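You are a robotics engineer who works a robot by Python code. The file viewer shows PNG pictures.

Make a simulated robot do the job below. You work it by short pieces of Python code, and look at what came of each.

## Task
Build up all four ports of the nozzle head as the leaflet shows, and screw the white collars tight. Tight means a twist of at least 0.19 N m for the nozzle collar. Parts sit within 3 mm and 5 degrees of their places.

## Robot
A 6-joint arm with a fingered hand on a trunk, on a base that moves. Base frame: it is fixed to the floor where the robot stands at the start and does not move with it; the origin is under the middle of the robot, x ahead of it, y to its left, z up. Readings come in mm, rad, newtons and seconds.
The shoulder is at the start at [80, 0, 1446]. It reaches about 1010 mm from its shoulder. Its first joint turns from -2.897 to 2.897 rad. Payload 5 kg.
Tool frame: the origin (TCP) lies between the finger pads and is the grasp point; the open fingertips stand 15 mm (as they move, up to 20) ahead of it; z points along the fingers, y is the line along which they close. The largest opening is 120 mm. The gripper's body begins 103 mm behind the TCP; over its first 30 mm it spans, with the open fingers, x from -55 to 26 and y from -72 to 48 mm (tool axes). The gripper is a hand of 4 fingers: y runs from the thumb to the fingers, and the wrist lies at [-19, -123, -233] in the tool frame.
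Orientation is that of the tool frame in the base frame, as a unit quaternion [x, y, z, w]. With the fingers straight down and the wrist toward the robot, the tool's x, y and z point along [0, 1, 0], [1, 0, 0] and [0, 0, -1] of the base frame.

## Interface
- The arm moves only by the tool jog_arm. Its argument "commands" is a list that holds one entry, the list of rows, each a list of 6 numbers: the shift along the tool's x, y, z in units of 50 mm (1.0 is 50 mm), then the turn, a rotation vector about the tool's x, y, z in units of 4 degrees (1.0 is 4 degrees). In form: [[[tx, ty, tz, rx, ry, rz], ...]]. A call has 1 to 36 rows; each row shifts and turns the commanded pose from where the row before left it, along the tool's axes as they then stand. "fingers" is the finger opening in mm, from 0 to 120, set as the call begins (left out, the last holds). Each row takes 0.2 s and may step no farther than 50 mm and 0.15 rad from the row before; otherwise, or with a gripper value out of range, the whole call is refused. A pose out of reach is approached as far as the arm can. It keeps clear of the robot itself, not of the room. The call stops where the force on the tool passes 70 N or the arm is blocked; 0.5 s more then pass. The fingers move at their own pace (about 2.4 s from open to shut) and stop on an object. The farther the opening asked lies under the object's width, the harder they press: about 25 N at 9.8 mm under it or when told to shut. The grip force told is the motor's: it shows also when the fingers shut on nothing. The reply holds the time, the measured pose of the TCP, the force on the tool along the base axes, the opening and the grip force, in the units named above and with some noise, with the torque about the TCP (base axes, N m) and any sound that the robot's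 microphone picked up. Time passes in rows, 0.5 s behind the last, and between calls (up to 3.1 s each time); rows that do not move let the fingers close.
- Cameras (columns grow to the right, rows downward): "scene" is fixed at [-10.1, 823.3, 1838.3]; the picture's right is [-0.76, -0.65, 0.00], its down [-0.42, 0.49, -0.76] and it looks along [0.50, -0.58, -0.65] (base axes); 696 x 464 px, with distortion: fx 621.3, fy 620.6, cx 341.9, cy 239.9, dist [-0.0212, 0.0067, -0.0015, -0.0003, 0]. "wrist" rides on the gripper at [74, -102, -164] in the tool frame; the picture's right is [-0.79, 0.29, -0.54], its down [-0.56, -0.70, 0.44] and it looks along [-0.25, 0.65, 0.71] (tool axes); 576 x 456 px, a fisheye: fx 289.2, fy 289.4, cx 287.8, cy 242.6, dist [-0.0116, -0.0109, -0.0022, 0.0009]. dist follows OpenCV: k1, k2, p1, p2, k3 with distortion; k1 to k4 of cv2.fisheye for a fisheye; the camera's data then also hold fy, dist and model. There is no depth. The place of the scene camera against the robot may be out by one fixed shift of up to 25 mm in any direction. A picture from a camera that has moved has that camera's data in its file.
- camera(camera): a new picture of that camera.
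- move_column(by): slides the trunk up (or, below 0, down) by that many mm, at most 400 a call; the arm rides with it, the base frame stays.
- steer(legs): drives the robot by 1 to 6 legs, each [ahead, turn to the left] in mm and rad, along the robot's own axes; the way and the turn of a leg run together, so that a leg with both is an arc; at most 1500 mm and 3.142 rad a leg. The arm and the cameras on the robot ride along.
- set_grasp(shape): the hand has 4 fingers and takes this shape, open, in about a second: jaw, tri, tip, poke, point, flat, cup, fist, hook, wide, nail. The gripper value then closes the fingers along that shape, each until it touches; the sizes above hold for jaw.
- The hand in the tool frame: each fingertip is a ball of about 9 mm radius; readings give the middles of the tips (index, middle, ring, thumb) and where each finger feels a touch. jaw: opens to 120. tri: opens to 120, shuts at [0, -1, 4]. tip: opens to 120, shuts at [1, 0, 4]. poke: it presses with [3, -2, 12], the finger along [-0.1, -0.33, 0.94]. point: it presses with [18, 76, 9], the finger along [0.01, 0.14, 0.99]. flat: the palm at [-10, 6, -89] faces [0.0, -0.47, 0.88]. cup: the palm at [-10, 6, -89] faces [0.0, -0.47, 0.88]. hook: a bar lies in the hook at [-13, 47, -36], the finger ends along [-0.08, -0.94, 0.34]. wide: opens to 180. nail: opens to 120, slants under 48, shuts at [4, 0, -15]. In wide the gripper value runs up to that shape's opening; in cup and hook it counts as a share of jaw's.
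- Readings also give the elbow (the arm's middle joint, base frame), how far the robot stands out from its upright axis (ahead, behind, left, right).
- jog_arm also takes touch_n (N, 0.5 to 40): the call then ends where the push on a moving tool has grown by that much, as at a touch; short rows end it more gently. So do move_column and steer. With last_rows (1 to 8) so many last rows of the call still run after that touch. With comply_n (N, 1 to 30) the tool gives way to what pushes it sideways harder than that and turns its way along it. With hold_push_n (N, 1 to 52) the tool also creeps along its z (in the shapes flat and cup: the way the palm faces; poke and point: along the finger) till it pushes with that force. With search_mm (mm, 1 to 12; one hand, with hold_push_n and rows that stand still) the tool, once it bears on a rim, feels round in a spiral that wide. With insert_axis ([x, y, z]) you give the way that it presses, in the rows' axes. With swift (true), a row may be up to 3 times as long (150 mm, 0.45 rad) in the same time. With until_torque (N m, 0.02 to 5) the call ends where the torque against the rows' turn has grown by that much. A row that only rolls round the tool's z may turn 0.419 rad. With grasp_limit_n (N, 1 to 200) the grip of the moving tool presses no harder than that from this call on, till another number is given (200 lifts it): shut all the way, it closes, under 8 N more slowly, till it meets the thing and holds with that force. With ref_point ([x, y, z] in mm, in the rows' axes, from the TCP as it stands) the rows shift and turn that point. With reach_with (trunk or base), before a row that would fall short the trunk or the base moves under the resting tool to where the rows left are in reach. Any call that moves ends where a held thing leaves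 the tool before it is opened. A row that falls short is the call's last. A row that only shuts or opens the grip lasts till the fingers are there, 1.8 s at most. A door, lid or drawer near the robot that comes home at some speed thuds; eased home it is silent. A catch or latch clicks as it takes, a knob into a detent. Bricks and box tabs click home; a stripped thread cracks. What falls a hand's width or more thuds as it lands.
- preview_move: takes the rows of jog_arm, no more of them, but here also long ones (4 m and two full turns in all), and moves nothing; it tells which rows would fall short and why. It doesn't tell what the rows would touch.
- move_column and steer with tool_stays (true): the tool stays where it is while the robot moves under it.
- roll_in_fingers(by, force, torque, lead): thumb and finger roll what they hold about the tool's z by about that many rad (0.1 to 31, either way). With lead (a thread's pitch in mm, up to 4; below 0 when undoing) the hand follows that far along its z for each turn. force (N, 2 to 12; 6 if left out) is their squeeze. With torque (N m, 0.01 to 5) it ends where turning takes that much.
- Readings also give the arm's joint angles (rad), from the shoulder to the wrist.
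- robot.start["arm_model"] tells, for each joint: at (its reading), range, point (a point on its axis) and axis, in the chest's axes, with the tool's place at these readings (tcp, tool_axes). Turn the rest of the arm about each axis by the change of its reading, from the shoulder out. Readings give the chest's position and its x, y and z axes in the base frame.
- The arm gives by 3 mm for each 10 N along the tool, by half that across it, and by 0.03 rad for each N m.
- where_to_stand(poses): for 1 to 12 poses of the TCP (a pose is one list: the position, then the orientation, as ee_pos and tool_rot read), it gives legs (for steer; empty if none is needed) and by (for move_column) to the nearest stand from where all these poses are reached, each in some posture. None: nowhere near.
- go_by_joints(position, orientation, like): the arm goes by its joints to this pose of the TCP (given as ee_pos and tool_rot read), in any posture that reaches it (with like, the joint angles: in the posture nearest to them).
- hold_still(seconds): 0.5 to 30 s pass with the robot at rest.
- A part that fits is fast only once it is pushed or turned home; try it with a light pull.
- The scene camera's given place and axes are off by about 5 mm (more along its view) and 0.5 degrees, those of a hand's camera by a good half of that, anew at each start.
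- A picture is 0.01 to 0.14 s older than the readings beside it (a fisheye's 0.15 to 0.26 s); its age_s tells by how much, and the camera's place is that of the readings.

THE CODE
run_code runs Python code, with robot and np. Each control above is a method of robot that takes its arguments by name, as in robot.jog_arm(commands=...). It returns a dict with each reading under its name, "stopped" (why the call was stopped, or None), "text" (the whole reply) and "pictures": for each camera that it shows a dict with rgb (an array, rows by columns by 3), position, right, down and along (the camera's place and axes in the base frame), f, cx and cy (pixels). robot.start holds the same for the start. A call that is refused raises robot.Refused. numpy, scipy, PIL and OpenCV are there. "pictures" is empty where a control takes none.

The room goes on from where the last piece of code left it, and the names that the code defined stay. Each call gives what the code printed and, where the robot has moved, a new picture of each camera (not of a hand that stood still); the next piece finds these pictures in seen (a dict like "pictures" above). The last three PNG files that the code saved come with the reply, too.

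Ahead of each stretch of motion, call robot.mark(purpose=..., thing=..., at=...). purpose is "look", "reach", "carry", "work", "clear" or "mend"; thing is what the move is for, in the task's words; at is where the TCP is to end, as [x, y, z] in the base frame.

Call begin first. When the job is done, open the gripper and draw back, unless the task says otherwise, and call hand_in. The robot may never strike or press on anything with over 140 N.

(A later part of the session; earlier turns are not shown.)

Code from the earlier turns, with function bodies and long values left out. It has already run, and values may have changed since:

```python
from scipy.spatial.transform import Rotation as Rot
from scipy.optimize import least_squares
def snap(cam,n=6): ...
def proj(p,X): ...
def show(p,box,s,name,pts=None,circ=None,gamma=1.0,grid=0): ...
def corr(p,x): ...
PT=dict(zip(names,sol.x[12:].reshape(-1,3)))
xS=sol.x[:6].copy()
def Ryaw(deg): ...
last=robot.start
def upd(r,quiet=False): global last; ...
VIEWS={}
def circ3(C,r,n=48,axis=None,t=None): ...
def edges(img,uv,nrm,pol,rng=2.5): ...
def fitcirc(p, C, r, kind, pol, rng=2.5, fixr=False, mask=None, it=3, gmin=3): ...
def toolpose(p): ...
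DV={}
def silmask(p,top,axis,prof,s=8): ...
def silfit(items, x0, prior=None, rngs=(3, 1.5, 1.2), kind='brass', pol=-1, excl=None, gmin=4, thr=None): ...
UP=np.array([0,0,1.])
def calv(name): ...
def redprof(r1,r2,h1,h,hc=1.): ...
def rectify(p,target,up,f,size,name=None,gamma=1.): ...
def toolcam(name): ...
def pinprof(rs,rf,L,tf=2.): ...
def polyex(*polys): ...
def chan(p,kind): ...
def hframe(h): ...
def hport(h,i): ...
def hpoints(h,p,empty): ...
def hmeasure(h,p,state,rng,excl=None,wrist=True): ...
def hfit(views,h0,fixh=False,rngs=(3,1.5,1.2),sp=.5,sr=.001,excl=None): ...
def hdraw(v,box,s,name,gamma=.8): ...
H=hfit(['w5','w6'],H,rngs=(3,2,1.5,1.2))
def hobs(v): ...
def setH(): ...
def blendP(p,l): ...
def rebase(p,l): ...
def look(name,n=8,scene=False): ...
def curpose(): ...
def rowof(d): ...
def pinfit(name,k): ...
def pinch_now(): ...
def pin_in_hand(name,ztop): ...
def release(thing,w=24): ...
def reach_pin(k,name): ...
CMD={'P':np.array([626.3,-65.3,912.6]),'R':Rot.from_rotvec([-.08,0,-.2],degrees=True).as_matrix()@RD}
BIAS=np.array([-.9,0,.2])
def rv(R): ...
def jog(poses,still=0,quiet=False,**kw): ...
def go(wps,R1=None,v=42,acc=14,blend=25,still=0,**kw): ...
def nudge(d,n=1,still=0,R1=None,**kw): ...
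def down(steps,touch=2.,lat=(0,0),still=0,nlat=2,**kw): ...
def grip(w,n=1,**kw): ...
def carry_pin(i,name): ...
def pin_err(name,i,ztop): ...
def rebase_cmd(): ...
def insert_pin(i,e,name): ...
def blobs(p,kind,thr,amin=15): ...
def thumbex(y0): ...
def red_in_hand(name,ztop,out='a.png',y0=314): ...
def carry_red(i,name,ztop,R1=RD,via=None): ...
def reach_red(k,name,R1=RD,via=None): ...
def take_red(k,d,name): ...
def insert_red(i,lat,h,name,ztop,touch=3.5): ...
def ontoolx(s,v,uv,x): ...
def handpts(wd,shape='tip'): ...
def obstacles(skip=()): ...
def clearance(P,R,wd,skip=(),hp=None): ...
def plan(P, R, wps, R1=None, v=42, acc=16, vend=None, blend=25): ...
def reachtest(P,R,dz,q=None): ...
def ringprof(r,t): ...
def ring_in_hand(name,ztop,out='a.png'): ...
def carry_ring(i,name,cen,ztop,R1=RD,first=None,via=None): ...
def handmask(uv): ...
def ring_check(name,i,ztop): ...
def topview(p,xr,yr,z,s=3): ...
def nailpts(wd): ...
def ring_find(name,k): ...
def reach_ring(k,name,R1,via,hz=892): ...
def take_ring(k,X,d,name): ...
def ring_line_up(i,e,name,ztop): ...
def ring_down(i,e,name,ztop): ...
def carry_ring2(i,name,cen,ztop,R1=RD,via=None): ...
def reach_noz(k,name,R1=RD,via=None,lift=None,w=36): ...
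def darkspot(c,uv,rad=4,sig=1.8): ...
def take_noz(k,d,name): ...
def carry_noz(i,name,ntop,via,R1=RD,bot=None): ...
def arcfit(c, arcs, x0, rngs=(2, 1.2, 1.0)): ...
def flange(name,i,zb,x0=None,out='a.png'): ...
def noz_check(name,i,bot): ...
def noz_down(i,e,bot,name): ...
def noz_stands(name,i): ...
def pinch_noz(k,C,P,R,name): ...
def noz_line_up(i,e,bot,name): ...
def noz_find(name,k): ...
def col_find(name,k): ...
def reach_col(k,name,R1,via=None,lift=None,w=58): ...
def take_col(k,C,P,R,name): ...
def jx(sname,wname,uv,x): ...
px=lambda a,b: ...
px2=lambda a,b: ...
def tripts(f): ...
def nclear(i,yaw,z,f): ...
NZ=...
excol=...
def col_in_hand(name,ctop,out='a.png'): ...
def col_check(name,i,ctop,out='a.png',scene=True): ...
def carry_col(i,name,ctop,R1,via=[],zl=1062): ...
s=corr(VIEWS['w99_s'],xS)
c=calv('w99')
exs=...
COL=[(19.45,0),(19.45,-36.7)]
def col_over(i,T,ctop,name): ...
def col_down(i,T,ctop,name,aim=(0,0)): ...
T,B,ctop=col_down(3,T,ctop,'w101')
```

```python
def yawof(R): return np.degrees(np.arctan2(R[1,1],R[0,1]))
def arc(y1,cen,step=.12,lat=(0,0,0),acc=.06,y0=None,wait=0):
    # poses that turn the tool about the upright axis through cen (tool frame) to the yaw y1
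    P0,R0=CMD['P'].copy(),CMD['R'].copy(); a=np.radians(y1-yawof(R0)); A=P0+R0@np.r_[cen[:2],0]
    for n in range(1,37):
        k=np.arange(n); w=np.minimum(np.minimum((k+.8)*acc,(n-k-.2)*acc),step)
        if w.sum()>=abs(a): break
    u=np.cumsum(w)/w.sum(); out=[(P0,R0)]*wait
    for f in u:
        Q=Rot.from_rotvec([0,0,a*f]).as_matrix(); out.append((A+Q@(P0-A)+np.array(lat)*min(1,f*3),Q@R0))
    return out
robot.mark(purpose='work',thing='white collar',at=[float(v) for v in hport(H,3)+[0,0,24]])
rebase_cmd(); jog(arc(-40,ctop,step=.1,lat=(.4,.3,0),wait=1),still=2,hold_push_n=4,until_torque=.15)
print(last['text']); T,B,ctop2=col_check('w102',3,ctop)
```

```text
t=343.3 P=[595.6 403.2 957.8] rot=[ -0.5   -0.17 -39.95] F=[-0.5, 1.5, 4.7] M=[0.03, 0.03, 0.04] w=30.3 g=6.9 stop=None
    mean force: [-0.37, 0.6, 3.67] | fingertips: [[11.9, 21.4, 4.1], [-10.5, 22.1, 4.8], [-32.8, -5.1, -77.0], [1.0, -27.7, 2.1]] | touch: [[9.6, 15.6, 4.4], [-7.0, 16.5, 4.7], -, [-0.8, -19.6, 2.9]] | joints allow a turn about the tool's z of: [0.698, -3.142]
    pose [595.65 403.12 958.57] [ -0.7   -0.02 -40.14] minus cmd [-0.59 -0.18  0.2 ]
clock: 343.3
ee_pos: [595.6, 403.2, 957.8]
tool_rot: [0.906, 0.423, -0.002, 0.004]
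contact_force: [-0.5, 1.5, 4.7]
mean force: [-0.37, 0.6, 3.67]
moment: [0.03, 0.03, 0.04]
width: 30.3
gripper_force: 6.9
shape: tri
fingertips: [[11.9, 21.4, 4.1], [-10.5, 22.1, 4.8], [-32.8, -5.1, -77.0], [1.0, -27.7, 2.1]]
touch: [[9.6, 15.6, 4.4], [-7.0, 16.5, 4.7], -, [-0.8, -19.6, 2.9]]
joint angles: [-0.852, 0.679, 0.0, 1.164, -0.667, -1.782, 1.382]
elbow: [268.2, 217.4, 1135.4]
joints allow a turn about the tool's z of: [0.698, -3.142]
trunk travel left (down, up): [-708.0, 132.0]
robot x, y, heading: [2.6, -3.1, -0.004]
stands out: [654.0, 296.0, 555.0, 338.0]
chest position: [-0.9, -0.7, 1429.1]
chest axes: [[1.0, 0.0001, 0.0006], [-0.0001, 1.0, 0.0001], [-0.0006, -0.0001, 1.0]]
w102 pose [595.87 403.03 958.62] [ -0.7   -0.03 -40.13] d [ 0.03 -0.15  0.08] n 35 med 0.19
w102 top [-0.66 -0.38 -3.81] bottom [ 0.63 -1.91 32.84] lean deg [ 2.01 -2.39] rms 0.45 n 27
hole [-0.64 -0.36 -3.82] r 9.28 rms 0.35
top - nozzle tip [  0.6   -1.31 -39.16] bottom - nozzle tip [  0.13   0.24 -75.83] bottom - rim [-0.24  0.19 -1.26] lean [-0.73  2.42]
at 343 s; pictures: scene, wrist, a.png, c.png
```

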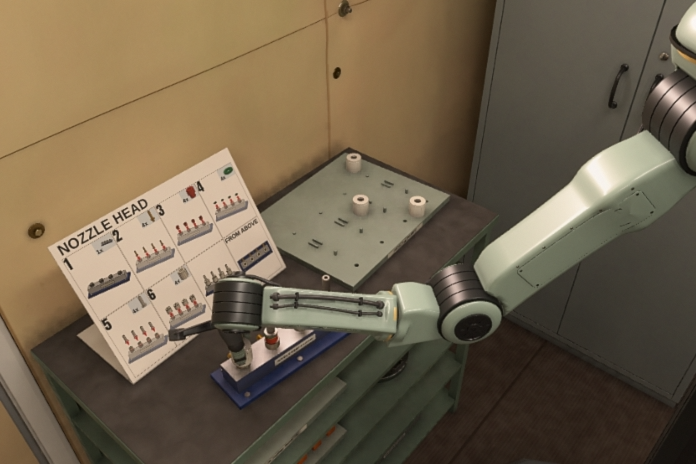

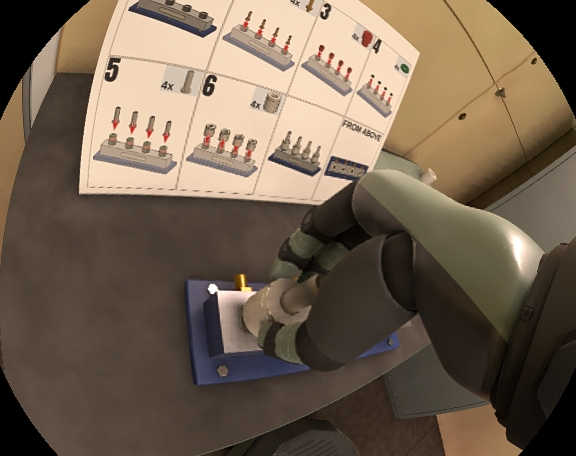

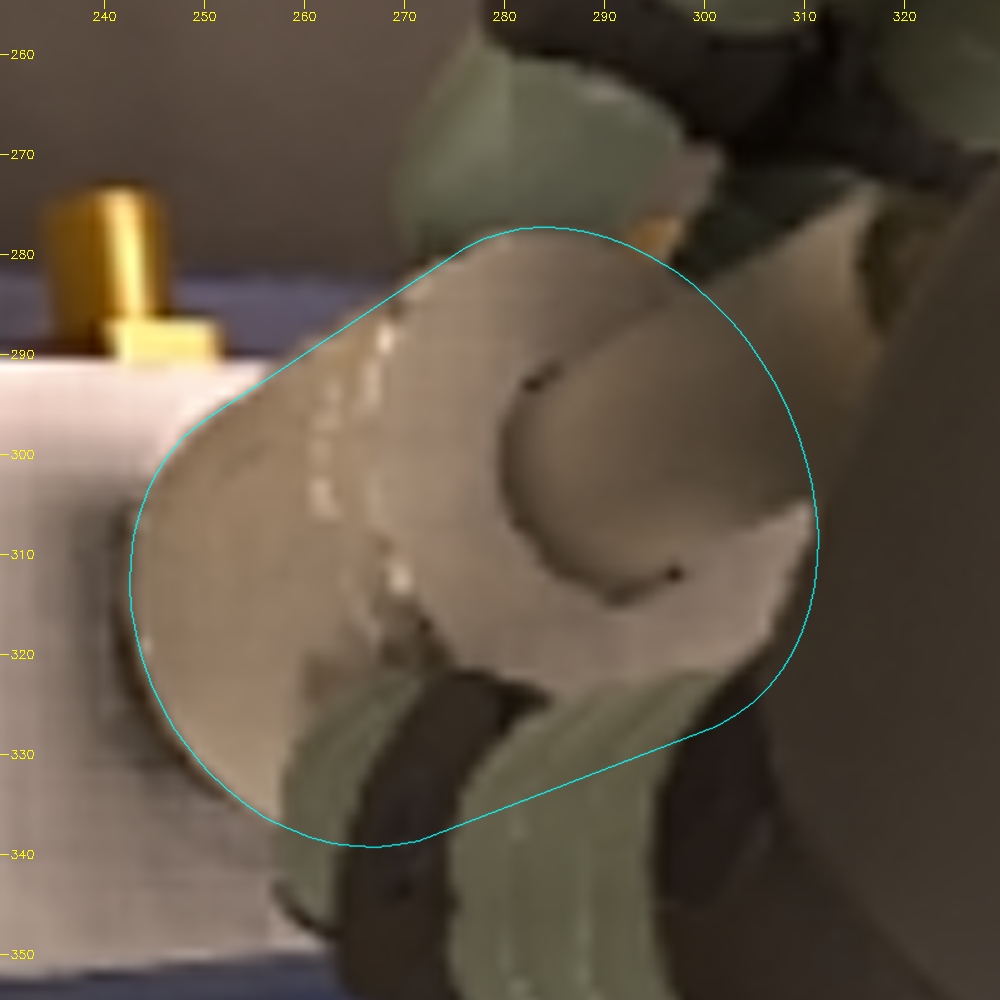

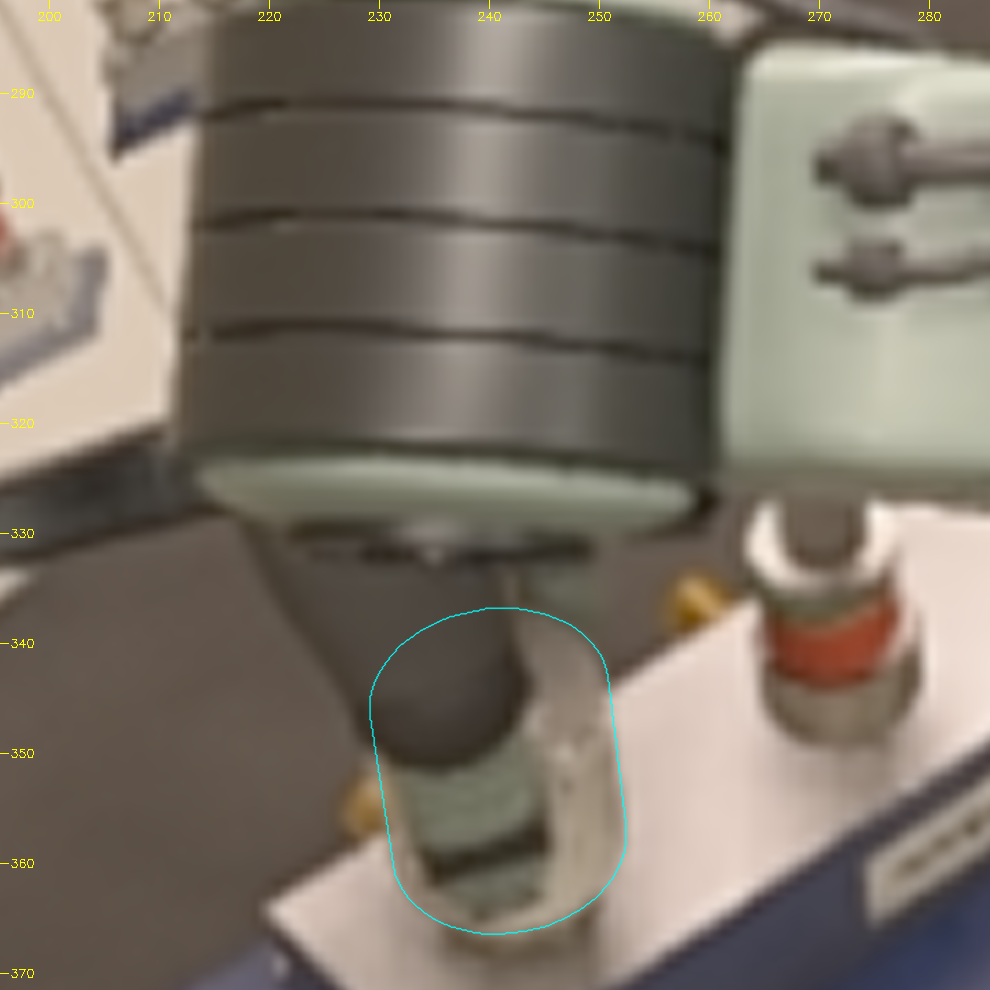

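```python
CEN=np.array([0,-1.,0])
def back(i,y1,z=None,w=46,still=2):
    rebase_cmd(); P0,R0=CMD['P'].copy(),CMD['R'].copy(); ps=arc(y1,CEN,step=.14,acc=.08)
    R1=Ryaw(y1); tg=hport(H,i)-R1@CEN-BIAS; tg[2]=P0[2] if z is None else z-BIAS[2]
    dP=tg-ps[-1][0]; dR=Rot.from_matrix(R1@ps[-1][1].T).as_rotvec(); n=len(ps)
    ps=[(p+dP*(k+1)/n,Rot.from_rotvec(dR*(k+1)/n).as_matrix()@r) for k,(p,r) in enumerate(ps)]
    return jog([(P0,R0)]+ps,still=still,fingers=w)
def col_height(name,i,z0,out=True):
    look(name,scene=True); hfit([name],H,fixh=True,sp=.35); c=calv(name); s=corr(VIEWS[name+'_s'],xS); C=hport(H,i)
    exw=lambda uv:(uv[:,0]>262)&(uv[:,1]>318)|(uv[:,0]>256)&(uv[:,1]>333)|(uv[:,0]>296)
    x,info=silfit([(c,lambda x:([C[0]+x[0],C[1]+x[1],x[2]],UP,COL))],[0,0,z0],prior=lambda x:x[:2]/.05,kind='red',pol=-1,excl=exw,gmin=1.)
    G,rep,E=arcfit(c,[(8.7,0,'l_R',1,(-110,60),3)],np.r_[C[:2],z0]); v=c['position']-G; k=((C-G)[:2]@v[:2])/(v[:2]@v[:2]); G2=G+v*k
    print('collar top z: outline %.2f (rms %.2f n %d)'%(x[2],info['rms'],info['n']),'hole',G2[2].round(2),'side',(G2-C)[:2],rep)
    if out:
        T=np.r_[C[:2],G2[2]]; show(c,(230,255,330,355),10,'a.png',circ=[silmask(c,T,UP,COL)[1],proj(c,circ3(T,8.7))],grid=10,gamma=.9)
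        u=proj(s,C)[0].astype(int); show(s,(u[0]-45,u[1]-55,u[0]+45,u[1]+15),11,'c.png',grid=10,gamma=.7,circ=[silmask(s,T,UP,COL)[1]])
    return G2[2]
back(3,48,z=958.5); zc=col_height('w103',3,963.5)
```

```text
t=348.5 P=[596.9 404.3 957.7] rot=[ 0.25 -0.08 48.42] F=[-0.1, -1.2, 0.8] M=[0.0, 0.01, -0.02] w=44.9 g=0.0 stop=None
    mean force: [-0.02, 0.3, -0.15] | fingertips: [[11.7, 31.9, 5.1], [-11.9, 32.3, 3.6], [-33.8, -8.4, -65.9], [0.1, -33.8, 4.1]] | joints allow a turn about the tool's z of: [2.269, -1.571]
    pose [595.65 405.06 958.16] [ 0.17 -0.05 48.34] minus cmd [-0.85  0.14 -0.14]
w103 pose [596.27 404.83 958.24] [ 0.14 -0.07 48.34] d [0.49 0.12 0.26] n 80 med 0.18
collar top z: outline 963.23 (rms 0.35 n 33) hole 963.34 side [ 0.05 -0.23] [(34, -0.06, 0.2)]
at 349 s; pictures: scene, wrist, a.png, c.png
```

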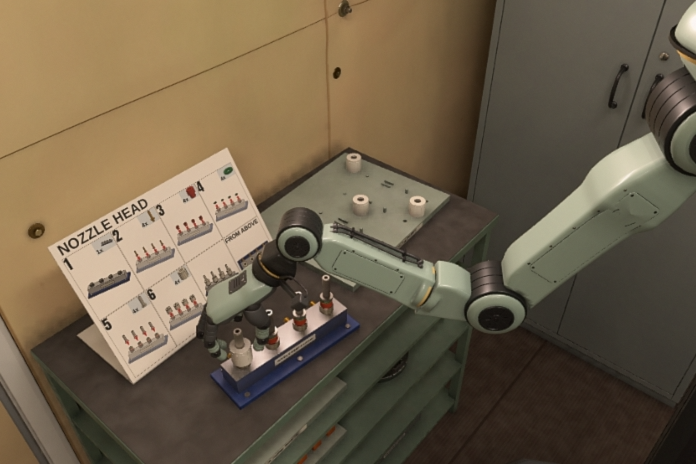

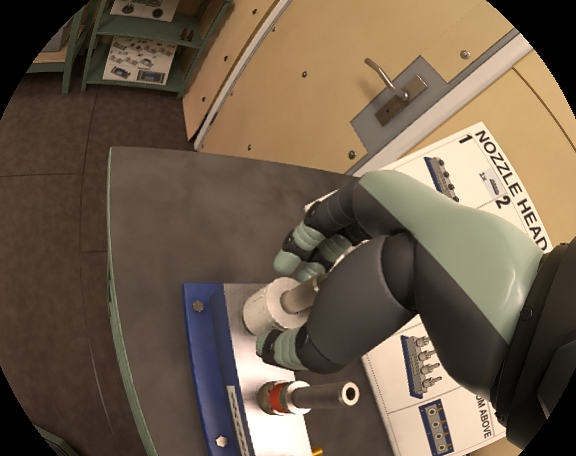

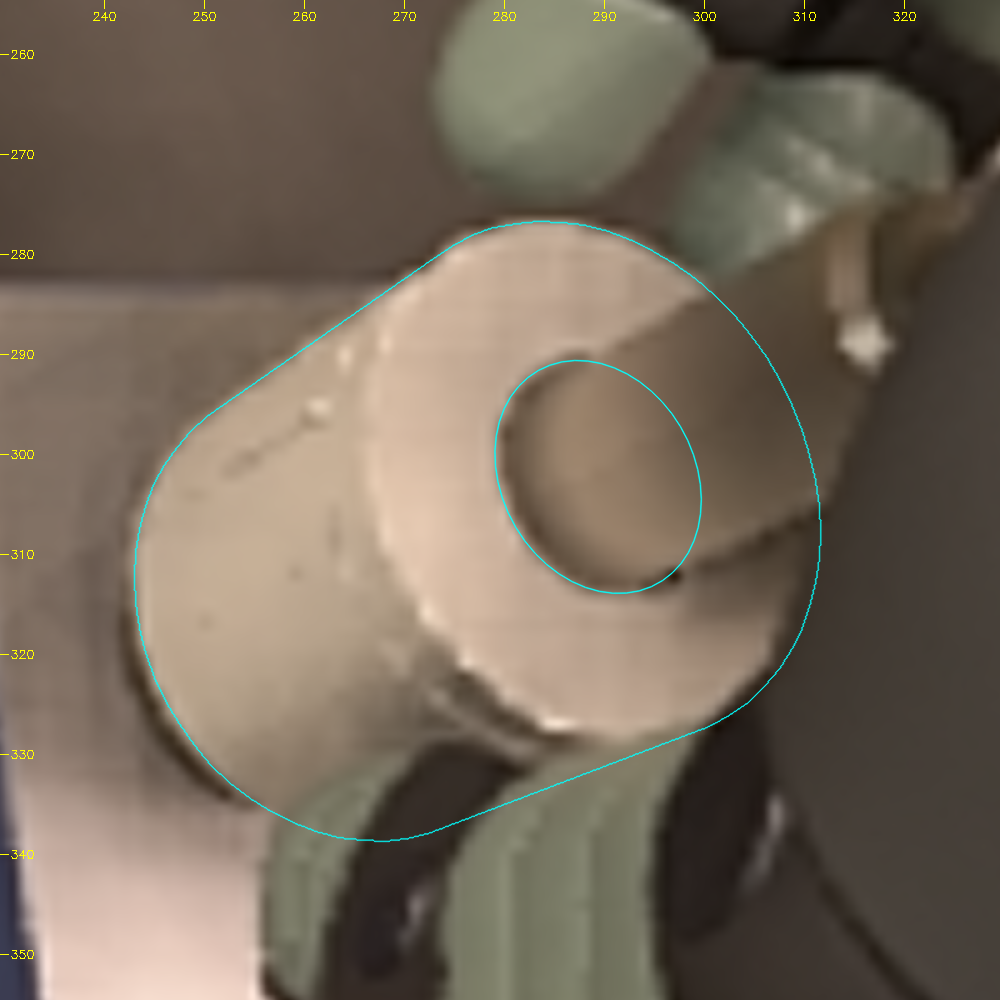

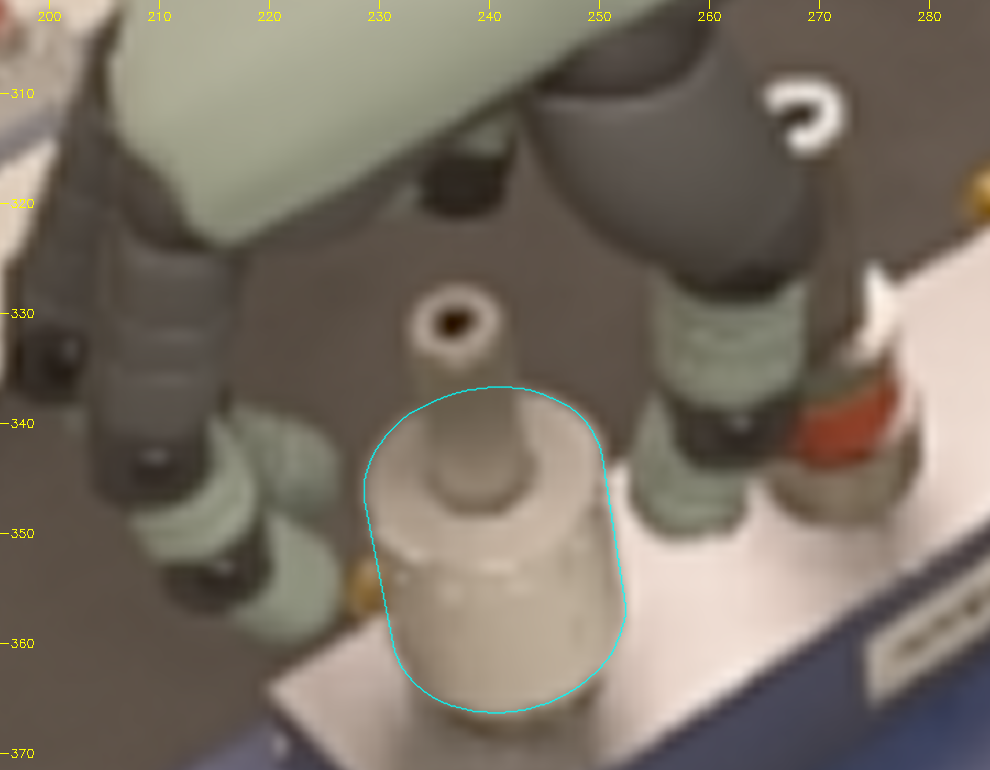

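```python
def stroke(y1,push=3,tq=.15,step=.13,lim=8):
    rebase_cmd(); kw=dict(hold_push_n=push) if push else {}
    r=jog(arc(y1,CEN,step=step,acc=.07,wait=1),still=0,fingers=0,grasp_limit_n=lim,until_torque=tq,**kw)
    return r['stopped']
for k in range(2):
    st=stroke(-40)
    if st: break
    back(3,48,z=zc-.8-4.5); zc=col_height('w%d'%(104+k),3,zc-.8)
```

```text
t=353.1 P=[596.7 403.8 955.8] rot=[  0.41  -0.58 -40.31] F=[-0.8, -2.6, 3.6] M=[-0.03, 0.0, 0.1] w=29.1 g=7.7 stop=None
    fingertips: [[12.6, 21.1, 5.4], [-11.5, 21.9, 4.1], [-33.1, -5.3, -78.5], [0.3, -28.9, 4.3]] | touch: [[8.9, 15.0, 5.3], [-6.7, 15.7, 4.0], -, [0.6, -20.7, 4.0]] | joints allow a turn about the tool's z of: [0.698, -3.142]
    pose [596.28 403.35 955.44] [  0.22  -0.74 -40.39] minus cmd [-0.03 -0.45  0.2 ]
t=357.5 P=[596.4 405.4 957.3] rot=[ 0.42  0.25 48.42] F=[1.2, 0.7, 0.2] M=[0.0, -0.01, -0.04] w=44.9 g=0.1 stop=None
    mean force: [-0.4, -0.16, 0.42] | fingertips: [[11.2, 32.0, 4.4], [-10.8, 32.4, 4.9], [-33.1, -7.7, -66.2], [-0.2, -33.2, 4.0]] | joints allow a turn about the tool's z of: [2.269, -1.571]
    pose [595.34 404.92 956.87] [ 0.31  0.14 48.44] minus cmd [-1.16  0.01 -0.97]
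w104 pose [596.04 405.55 957.58] [ 0.32  0.09 48.46] d [ 0.63 -0.74  0.1 ] n 77 med 0.21
collar top z: outline 962.89 (rms 0.33 n 32) hole 962.94 side [ 0.09 -0.43] [(34, -0.12, 0.31)]
t=362.1 P=[596.5 403.5 953.9] rot=[  0.17   0.   -40.46] F=[-0.3, 0.2, 4.3] M=[-0.04, -0.04, 0.01] w=30.3 g=8.5 stop=None
    fingertips: [[11.8, 22.5, 5.4], [-10.5, 23.1, 3.6], [-32.8, -5.6, -77.5], [0.0, -26.7, 3.4]] | touch: [[8.2, 16.0, 4.4], [-7.6, 17.2, 3.7], -, [-0.2, -19.2, 2.2]] | joints allow a turn about the tool's z of: [0.698, -3.142]
    pose [595.79 404.36 954.12] [  0.05  -0.04 -40.37] minus cmd [-0.33  0.08  0.2 ]
t=366.2 P=[596.7 404.2 957. ] rot=[-0.08 -0.25 48.27] F=[0.8, -0.7, -0.2] M=[-0.01, -0.02, 0.0] w=47.4 g=0.0 stop=None
    mean force: [0.07, 0.22, 0.14] | fingertips: [[10.4, 32.0, 4.6], [-11.0, 32.2, 3.9], [-32.8, -7.6, -65.0], [0.4, -33.2, 2.6]] | joints allow a turn about the tool's z of: [2.269, -1.571]
    pose [596.31 405.09 957.96] [-0.17 -0.17 48.18] minus cmd [-0.19  0.17  0.52]
w105 pose [597.06 404.72 957.97] [-0.2  -0.18 48.19] d [0.63 0.26 0.35] n 75 med 0.19
collar top z: outline 962.13 (rms 0.37 n 33) hole 962.2 side [ 0.02 -0.07] [(34, -0.06, 0.21)]
at 366 s; pictures: scene, wrist, a.png, c.png
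```

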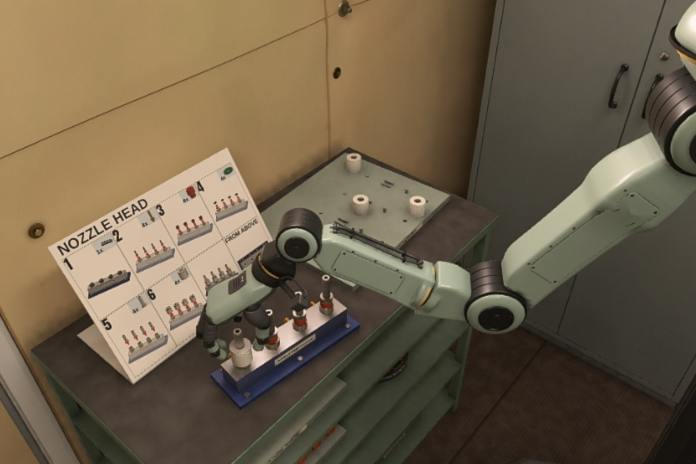

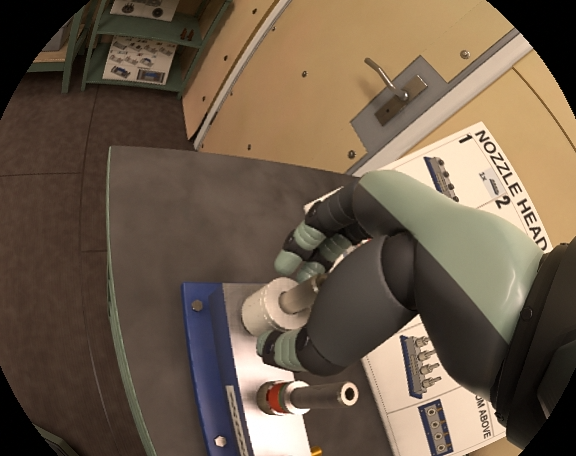

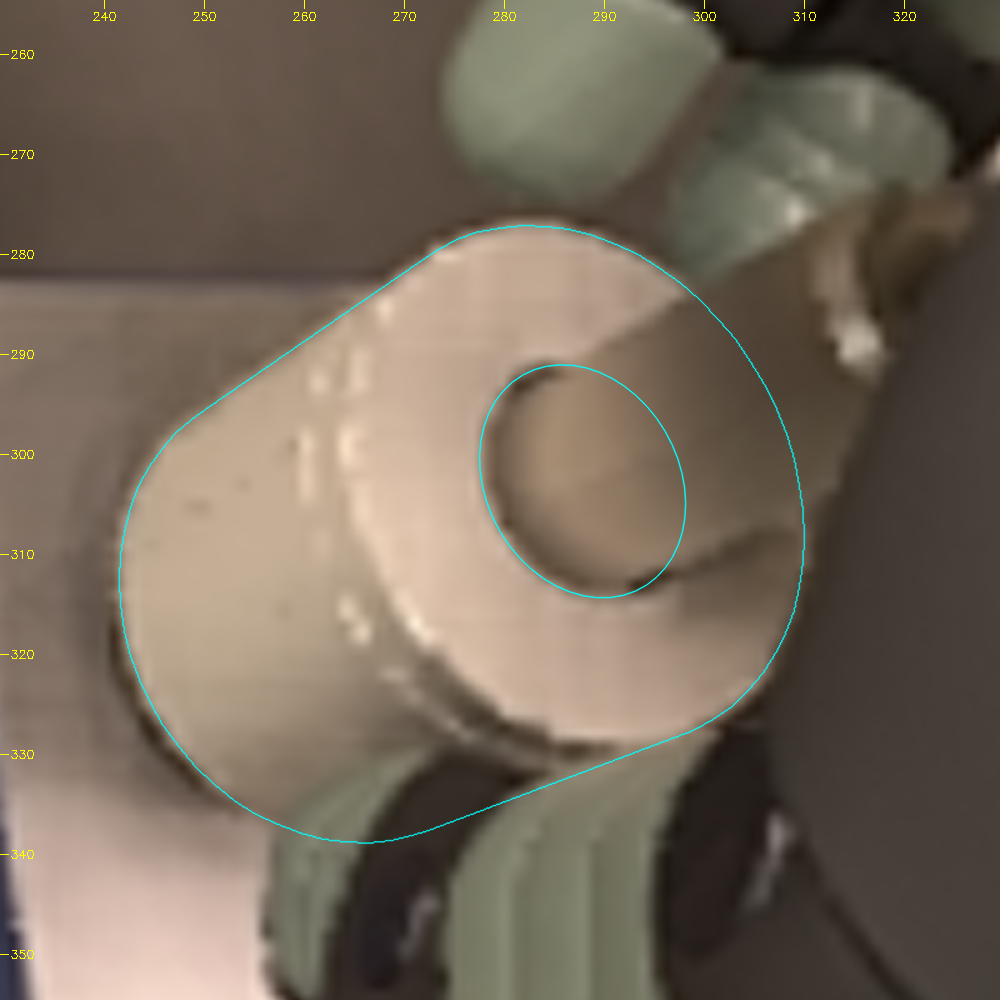

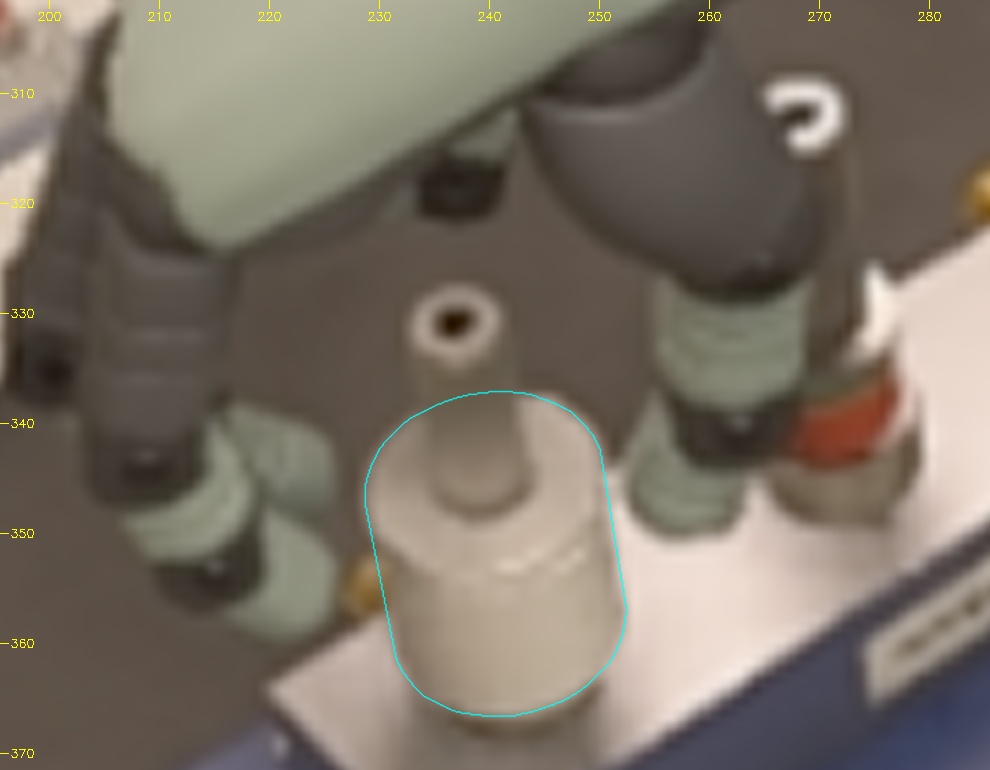

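```python
def prof_(a,peak,acc):
    for n in range(1,37):
        k=np.arange(n); w=np.minimum(np.minimum((k+1)*acc,(n-k)*acc),peak)
        if w.sum()>=abs(a): break
    return w/w.sum()*a
U4=np.radians(4)
def stroke(y1,tq=.12,peak=.2,lim=8,push=None,quiet=True):
    P,R=curpose(); a=np.radians(yawof(R)-y1); rows=[[0.]*6]+[[0,0,0,0,0,float(w/U4)] for w in prof_(a,peak,.1)]
    kw=dict(hold_push_n=push) if push else {}
    r=upd(robot.jog_arm(commands=[rows],fingers=0,grasp_limit_n=lim,until_torque=tq,**kw),True); P,R=curpose()
    print('t=%.1f stroke to %.1f'%(r['clock'],yawof(R)),'P',P,'F',r['contact_force'],'M',r['moment'],'w',r['width'],r['stopped'] or '',[l for l in r['text'].split('\n') if 'sound' in l or 'hear' in l])
    return r['stopped']
def back(i,y1,z,w=46,still=1,peak=.22):
    P,R=curpose(); a=np.radians(yawof(R)-y1); ws=prof_(a,peak,.11)
    d=np.r_[hport(H,i)[:2]+OFS,z]-P; d[:2]*=.6; dt=R.T@d/50
    tilt=Rot.from_matrix(R.T@Ryaw(yawof(R))).as_rotvec()*.5
    rows=[[0.]*6]+[[0,0,0,0,0,float(x/U4)] for x in ws]+[[0.]*6]*still
    rows[1][:3]=[float(v) for v in dt]; rows[1][3:5]=[float(v/U4) for v in tilt[:2]]
    r=upd(robot.jog_arm(commands=[rows],fingers=w),True); P,R=curpose(); rebase_cmd()
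    print('t=%.1f back to %.1f'%(r['clock'],yawof(R)),'off axis',(P-hport(H,i))[:2],'z %.1f'%P[2],'tilt',rv(R)[:2],'F',r['contact_force'],'w',r['width'],r['stopped'] or '')
OFS=np.array([0.,.3])
print([(y,nclear(3,y,955,0)[0],nclear(3,y,955,.55)[0]) for y in (-50,-45,-40,48,52,56)])
VN=106
for k in range(2):
    st=stroke(-43)
    if st: break
    back(3,52,z=zc-.6-4.5); zc=col_height('w%d'%VN,3,zc-.6); VN+=1
```

```text
[(-50, np.float64(6.8), np.float64(4.1)), (-45, np.float64(6.9), np.float64(4.8)), (-40, np.float64(7.6), np.float64(6.4)), (48, np.float64(14.5), np.float64(12.4)), (52, np.float64(12.5), np.float64(10.1)), (56, np.float64(10.6), np.float64(7.9))]
t=369.2 stroke to -43.1 P [596.76 403.08 956.65] F [1.1, -4.3, 1.1] M [-0.02, -0.02, 0.04] w 30.9  []
t=373.2 back to 52.2 off axis [0.5  1.46] z 957.9 tilt [-0.   -0.59] F [-0.4, -0.3, -0.7] w 45.5 
w106 pose [594.97 405.38 958.22] [ 0.   -0.58 52.21] d [-0.07  0.03 -0.64] n 48 med 0.36
collar top z: outline 960.91 (rms 0.26 n 33) hole 961.02 side [ 0.07 -0.25] [(34, -0.06, 0.2)]
t=376.6 stroke to -43.1 P [597.16 404.69 957.43] F [1.3, -1.5, 0.6] M [-0.03, -0.01, -0.03] w 28.8  []
t=380.1 back to 52.3 off axis [-1.67  1.85] z 957.2 tilt [0.22 0.22] F [-0.2, 0.4, 0.0] w 46.1 
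w107 pose [594.88 406.84 958.34] [ 0.2   0.06 52.21] d [ 1.13 -1.07  0.38] n 75 med 0.24
collar top z: outline 960.97 (rms 0.45 n 33) hole 961.13 side [-0.09  0.33] [(33, -0.07, 0.26)]
at 380 s; pictures: scene, wrist, a.png, c.png
```

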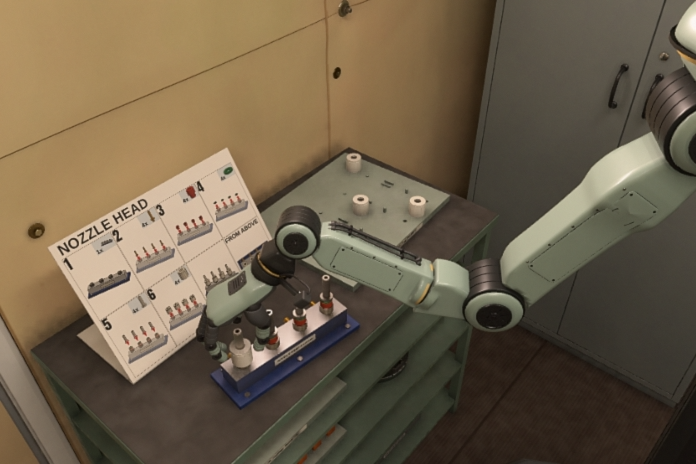

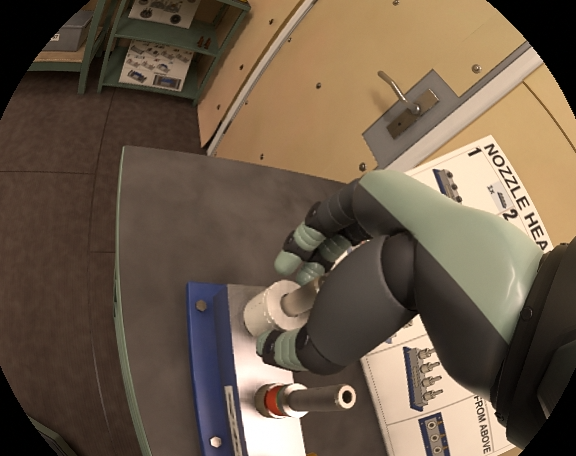

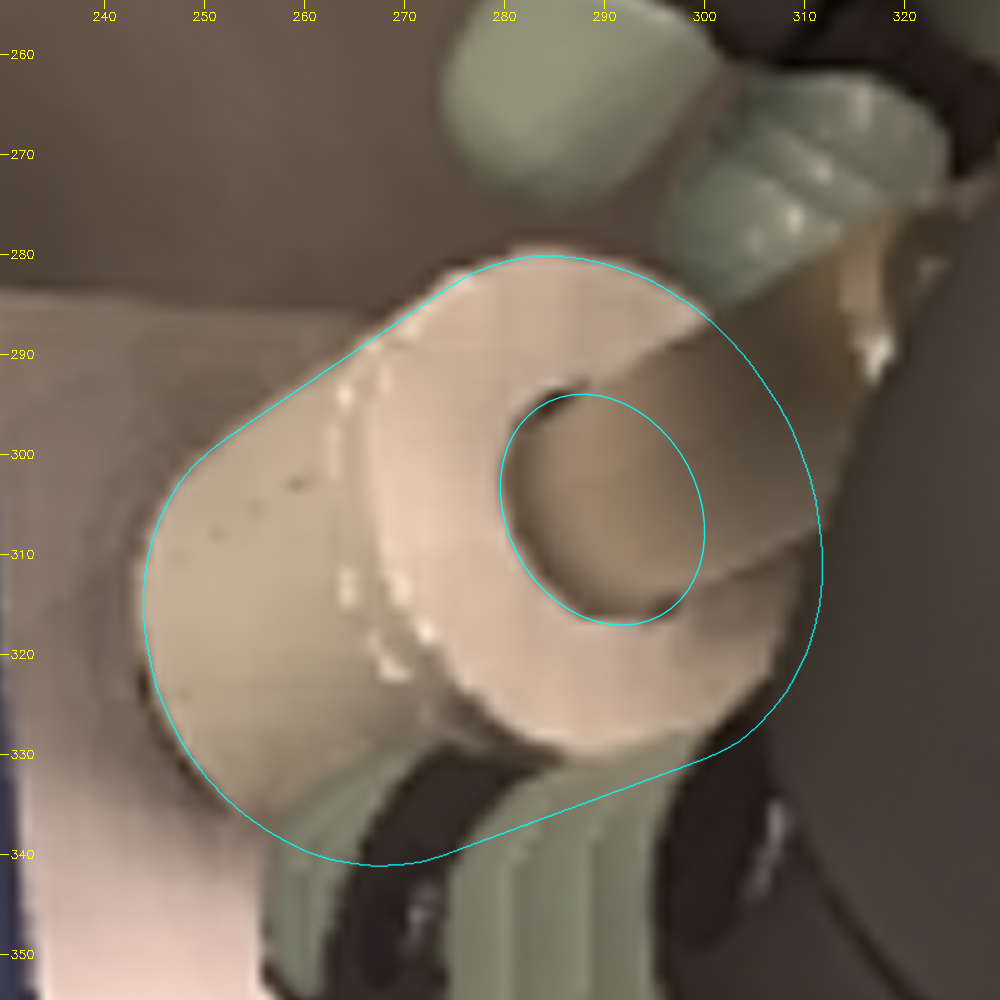

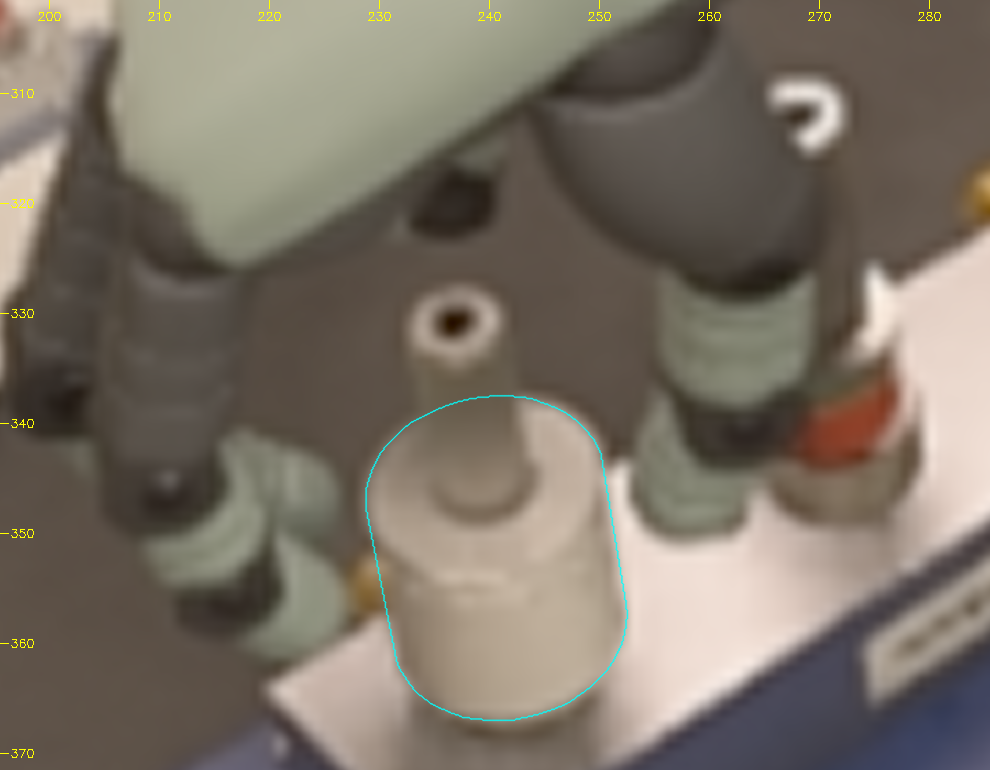

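```python
def scene_h(sname,i,z0):
    s=corr(VIEWS[sname],xS); C=hport(H,i); z=z0; img=chan(s,'l_R'); az=np.arctan2(*(s['position']-C)[1::-1])
    for rng in (2,1.2,1.2):
        t=az+np.radians(np.linspace(-42,42,25)); f=lambda z:proj(s,circ3(np.r_[C[:2],z-36.7],19.45,t=t))
        uv=f(z); tg=proj(s,circ3(np.r_[C[:2],z-36.7],19.45,t=t+.01))-uv; n=np.c_[tg[:,1],-tg[:,0]]; n/=np.linalg.norm(n,axis=1)[:,None]; n*=np.sign(n[:,1:2])
        off,g=edges(img,uv,n,-1,rng); E=uv+n*off[:,None]; k=g>3
        z=least_squares(lambda x:np.sum((f(x[0])-E)*n,1)[k],[z],loss='soft_l1',f_scale=.2).x[0]
    return z
print([round(scene_h('w%d_s'%v,3,962),2) for v in (101,103,104,105,106,107)])
```

```text
[np.float64(963.71), np.float64(963.21), np.float64(962.72), np.float64(962.32), np.float64(961.98), np.float64(961.46)]
at 380 s; pictures: none, as the robot has not moved
```

```python
EST={}
def stroke(y1,tq=.12,peak=.2,lim=8,push=None):
    P,R=curpose(); a=np.radians(yawof(R)-y1); rows=[[0.]*6]+[[0,0,0,0,0,float(w/U4)] for w in prof_(a,peak,.1)]
    kw=dict(hold_push_n=push) if push else {}
    r=upd(robot.jog_arm(commands=[rows],fingers=0,grasp_limit_n=lim,until_torque=tq,**kw),True); P1,R=curpose()
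    EST['P']=(P+P1)/2; 
    if push: EST['P'][2]=P1[2]
    print('t=%.1f stroke to %.1f'%(r['clock'],yawof(R)),'mean P',EST['P'],'F',r['contact_force'],'M',r['moment'],'w',r['width'],r['stopped'] or '',[l for l in r['text'].split('\n') if 'sound' in l or 'hear' in l] or '')
    return r['stopped']
def back(i,y1,z,w=46,still=0,peak=.24):
    P,R=curpose(); a=np.radians(yawof(R)-y1); ws=prof_(a,peak,.12)
    d=np.r_[hport(H,i)[:2]+OFS,z]-EST['P']; d[:2]*=.6; dt=R.T@d/50
    tilt=Rot.from_matrix(R.T@Ryaw(yawof(R))).as_rotvec()*.3
    rows=[[0.]*6]+[[0,0,0,0,0,float(x/U4)] for x in ws]+[[0.]*6]*still
    rows[1][:3]=[float(v) for v in dt]; rows[1][3:5]=[float(v/U4) for v in tilt[:2]]
    r=upd(robot.jog_arm(commands=[rows],fingers=w),True); P,R=curpose(); rebase_cmd()
    print('t=%.1f back to %.1f'%(r['clock'],yawof(R)),'off axis',(P-hport(H,i))[:2],'z %.1f'%P[2],'tilt',rv(R)[:2],'F',r['contact_force'],'w',r['width'],r['stopped'] or '',end=' ')
def scene_now(i,z0):
    VIEWS['now_s']=snap('scene',4); return scene_h('now_s',i,z0)
def neighbours(sname='now_s'):
    s=corr(VIEWS[sname],xS); show(s,(205,255,365,385),7,'c.png',grid=10,gamma=.8)
def ratchet(i,n,zc,y0,y1,zstop=0,**kw):
    for k in range(n):
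        st=stroke(y1,**kw)
        if st: return zc,st
        back(i,y0,z=zc-.5-4.5); zc=scene_now(i,zc-.5); print('collar top %.2f'%zc)
        if last['stopped'] or zc<zstop: break
    return zc,None
OFS=np.array([.2,.2])
zc,st=ratchet(3,7,961.46,54,-43); neighbours()
```

```text
t=383.4 stroke to -43.4 mean P [594.73 405.88 957.09] F [4.2, -1.1, -0.1] M [-0.02, -0.07, 0.04] w 30.6  
t=387.2 back to 54.5 off axis [-1.34 -0.  ] z 956.8 tilt [ 0.32 -0.11] F [-0.9, 1.0, 0.5] w 46.5  collar top 960.82
t=390.4 stroke to -43.3 mean P [594.54 404.52 956.54] F [3.7, 0.8, 0.1] M [-0.03, -0.08, 0.01] w 32.5  
t=393.6 back to 54.5 off axis [-0.37  1.38] z 956.0 tilt [ 0.16 -0.33] F [-0.2, 0.1, -0.1] w 46.9  collar top 960.15
t=396.7 stroke to -43.3 mean P [595.5  404.94 955.69] F [4.0, -0.4, 0.0] M [0.04, -0.03, 0.06] w 30.0  
t=400.2 back to 54.0 off axis [-1.15 -0.64] z 955.9 tilt [ 0.47 -0.13] F [0.0, -0.3, -0.7] w 47.3  collar top 959.74
t=403.6 stroke to -43.5 mean P [594.32 403.85 955.85] F [3.3, 1.0, 0.7] M [0.01, -0.05, 0.06] w 30.4  
t=407.1 back to 54.6 off axis [-0.09 -0.19] z 954.4 tilt [ 0.08 -0.2 ] F [-0.1, -0.4, 1.0] w 45.2  collar top 959.16
t=410.1 stroke to -43.5 mean P [594.86 404.42 953.8 ] F [4.2, -1.2, 0.2] M [-0.03, 0.0, 0.02] w 32.3  
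t=413.4 back to 54.2 off axis [-0.47  1.48] z 954.1 tilt [0.26 0.2 ] F [-0.4, -0.7, 0.7] w 46.7  collar top 958.81
t=416.8 stroke to -42.8 mean P [595.54 404.68 954.35] F [3.3, 0.0, 0.1] M [-0.02, -0.01, 0.06] w 30.7  
t=420.1 back to 54.1 off axis [-0.21  0.68] z 953.5 tilt [0.24 0.02] F [0.1, -0.3, -0.1] w 46.2  collar top 957.88
t=423.4 stroke to -25.8 mean P [594.87 403.41 953.56] F [-1.3, -2.9, -0.7] M [0.03, 0.05, -0.08] w 31.9 stopped in row 11: the torque grew by the amount asked; the commanded pose is now the measured one
at 423 s; pictures: scene, wrist, c.png
```

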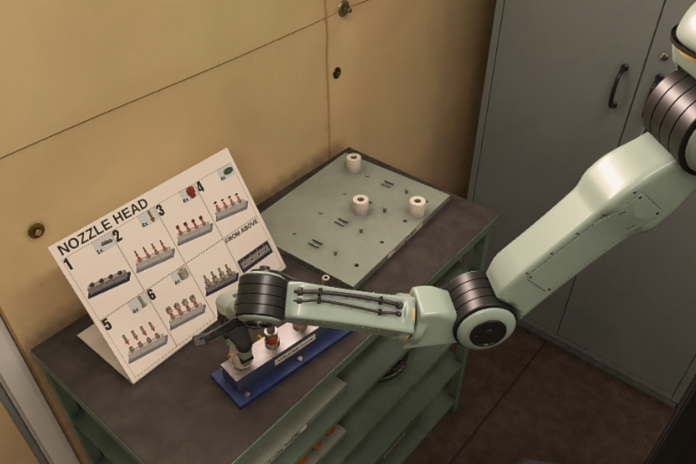

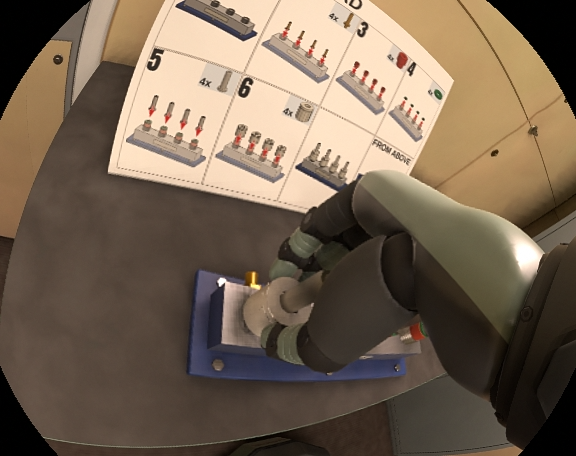

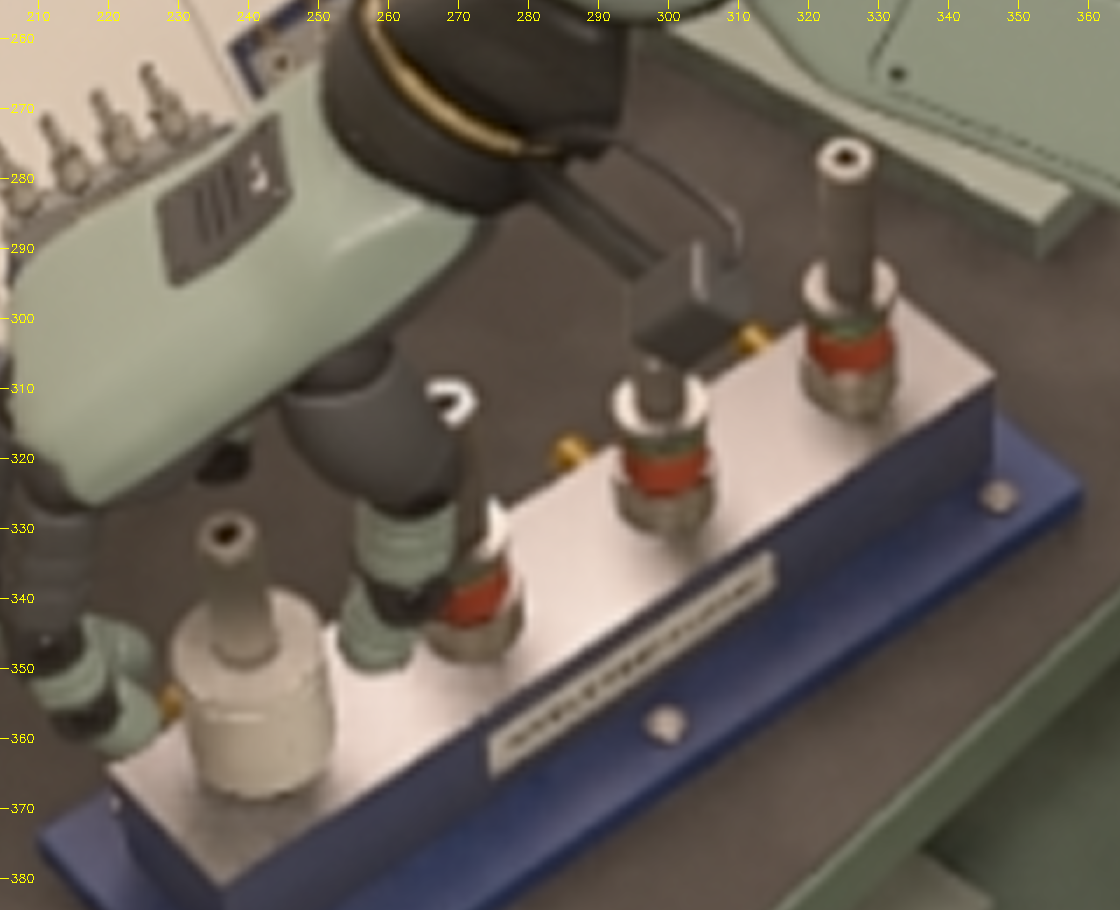

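```python
r=robot.camera(camera='wrist'); print(r['text']); print(r.keys())
```

```text
taken
dict_keys(['stopped', 'text', 'taken', 'pictures'])
at 423 s; pictures: none, as the robot has not moved
```

```python
back(3,20,z=952.8); zc=scene_now(3,957.5); print('collar top',zc)
def tighten(y1,tq=.26,step=2.,lim=14,fresh=True):
    P,R=curpose(); a=yawof(R)-y1; n=min(33,int(a/step)); rows=[[0.]*6]*(2 if fresh else 0)+[[0,0,0,0,0,step/4]]*n
    r=upd(robot.jog_arm(commands=[rows],fingers=0,grasp_limit_n=lim,until_torque=tq)); P1,R1=curpose(); EST['P']=(P+P1)/2
    print('turned %.1f deg'%(yawof(R)-yawof(R1))); print(r['text']); return r['stopped']
st=tighten(-43)
```

```text
t=426.1 back to 20.3 off axis [0.41 2.47] z 953.9 tilt [ 0.03 -0.18] F [-0.3, -0.1, 0.4] w 46.0  collar top 957.4577490252136
t=429.9 P=[595.5 405.8 952.5] rot=[ 0.57 -0.08  9.66] F=[0.6, 0.0, 0.3] M=[-0.02, 0.01, 0.22] w=28.9 g=13.7 stop=stopped in row 9: the torque grew by the amount asked; the commanded pose is now the measured one
    fingertips: [[12.4, 20.2, 5.4], [-10.8, 23.2, 4.0], [-32.2, -4.7, -77.8], [-2.2, -26.9, 3.1]] | touch: [[7.8, 14.4, 5.2], [-8.7, 17.3, 3.4], -, [0.0, -19.9, 2.5]] | joints allow a turn about the tool's z of: [1.571, -2.269] | stopped in row 9: the torque grew by the amount asked; the commanded pose is now the measured one
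turned 10.6 deg
clock: 429.9
ee_pos: [595.5, 405.8, 952.5]
tool_rot: [0.645, 0.764, 0.004, -0.003]
contact_force: [0.6, 0.0, 0.3]
moment: [-0.02, 0.01, 0.22]
width: 28.9
gripper_force: 13.7
shape: tri
fingertips: [[12.4, 20.2, 5.4], [-10.8, 23.2, 4.0], [-32.2, -4.7, -77.8], [-2.2, -26.9, 3.1]]
touch: [[7.8, 14.4, 5.2], [-8.7, 17.3, 3.4], -, [0.0, -19.9, 2.5]]
joint angles: [-0.74, 0.452, 0.0, 1.543, -0.328, -1.431, 0.524]
elbow: [236.7, 143.6, 1078.7]
joints allow a turn about the tool's z of: [1.571, -2.269]
trunk travel left (down, up): [-708.0, 132.0]
robot x, y, heading: [2.6, -3.1, -0.004]
stands out: [668.0, 296.0, 474.0, 338.0]
chest position: [0.4, 0.3, 1429.4]
chest axes: [[1.0, -0.0002, 0.0], [0.0002, 1.0, -0.0001], [0.0, 0.0001, 1.0]]
stopped in row 9: the torque grew by the amount asked; the commanded pose is now the measured one
at 430 s; pictures: scene, wrist
```

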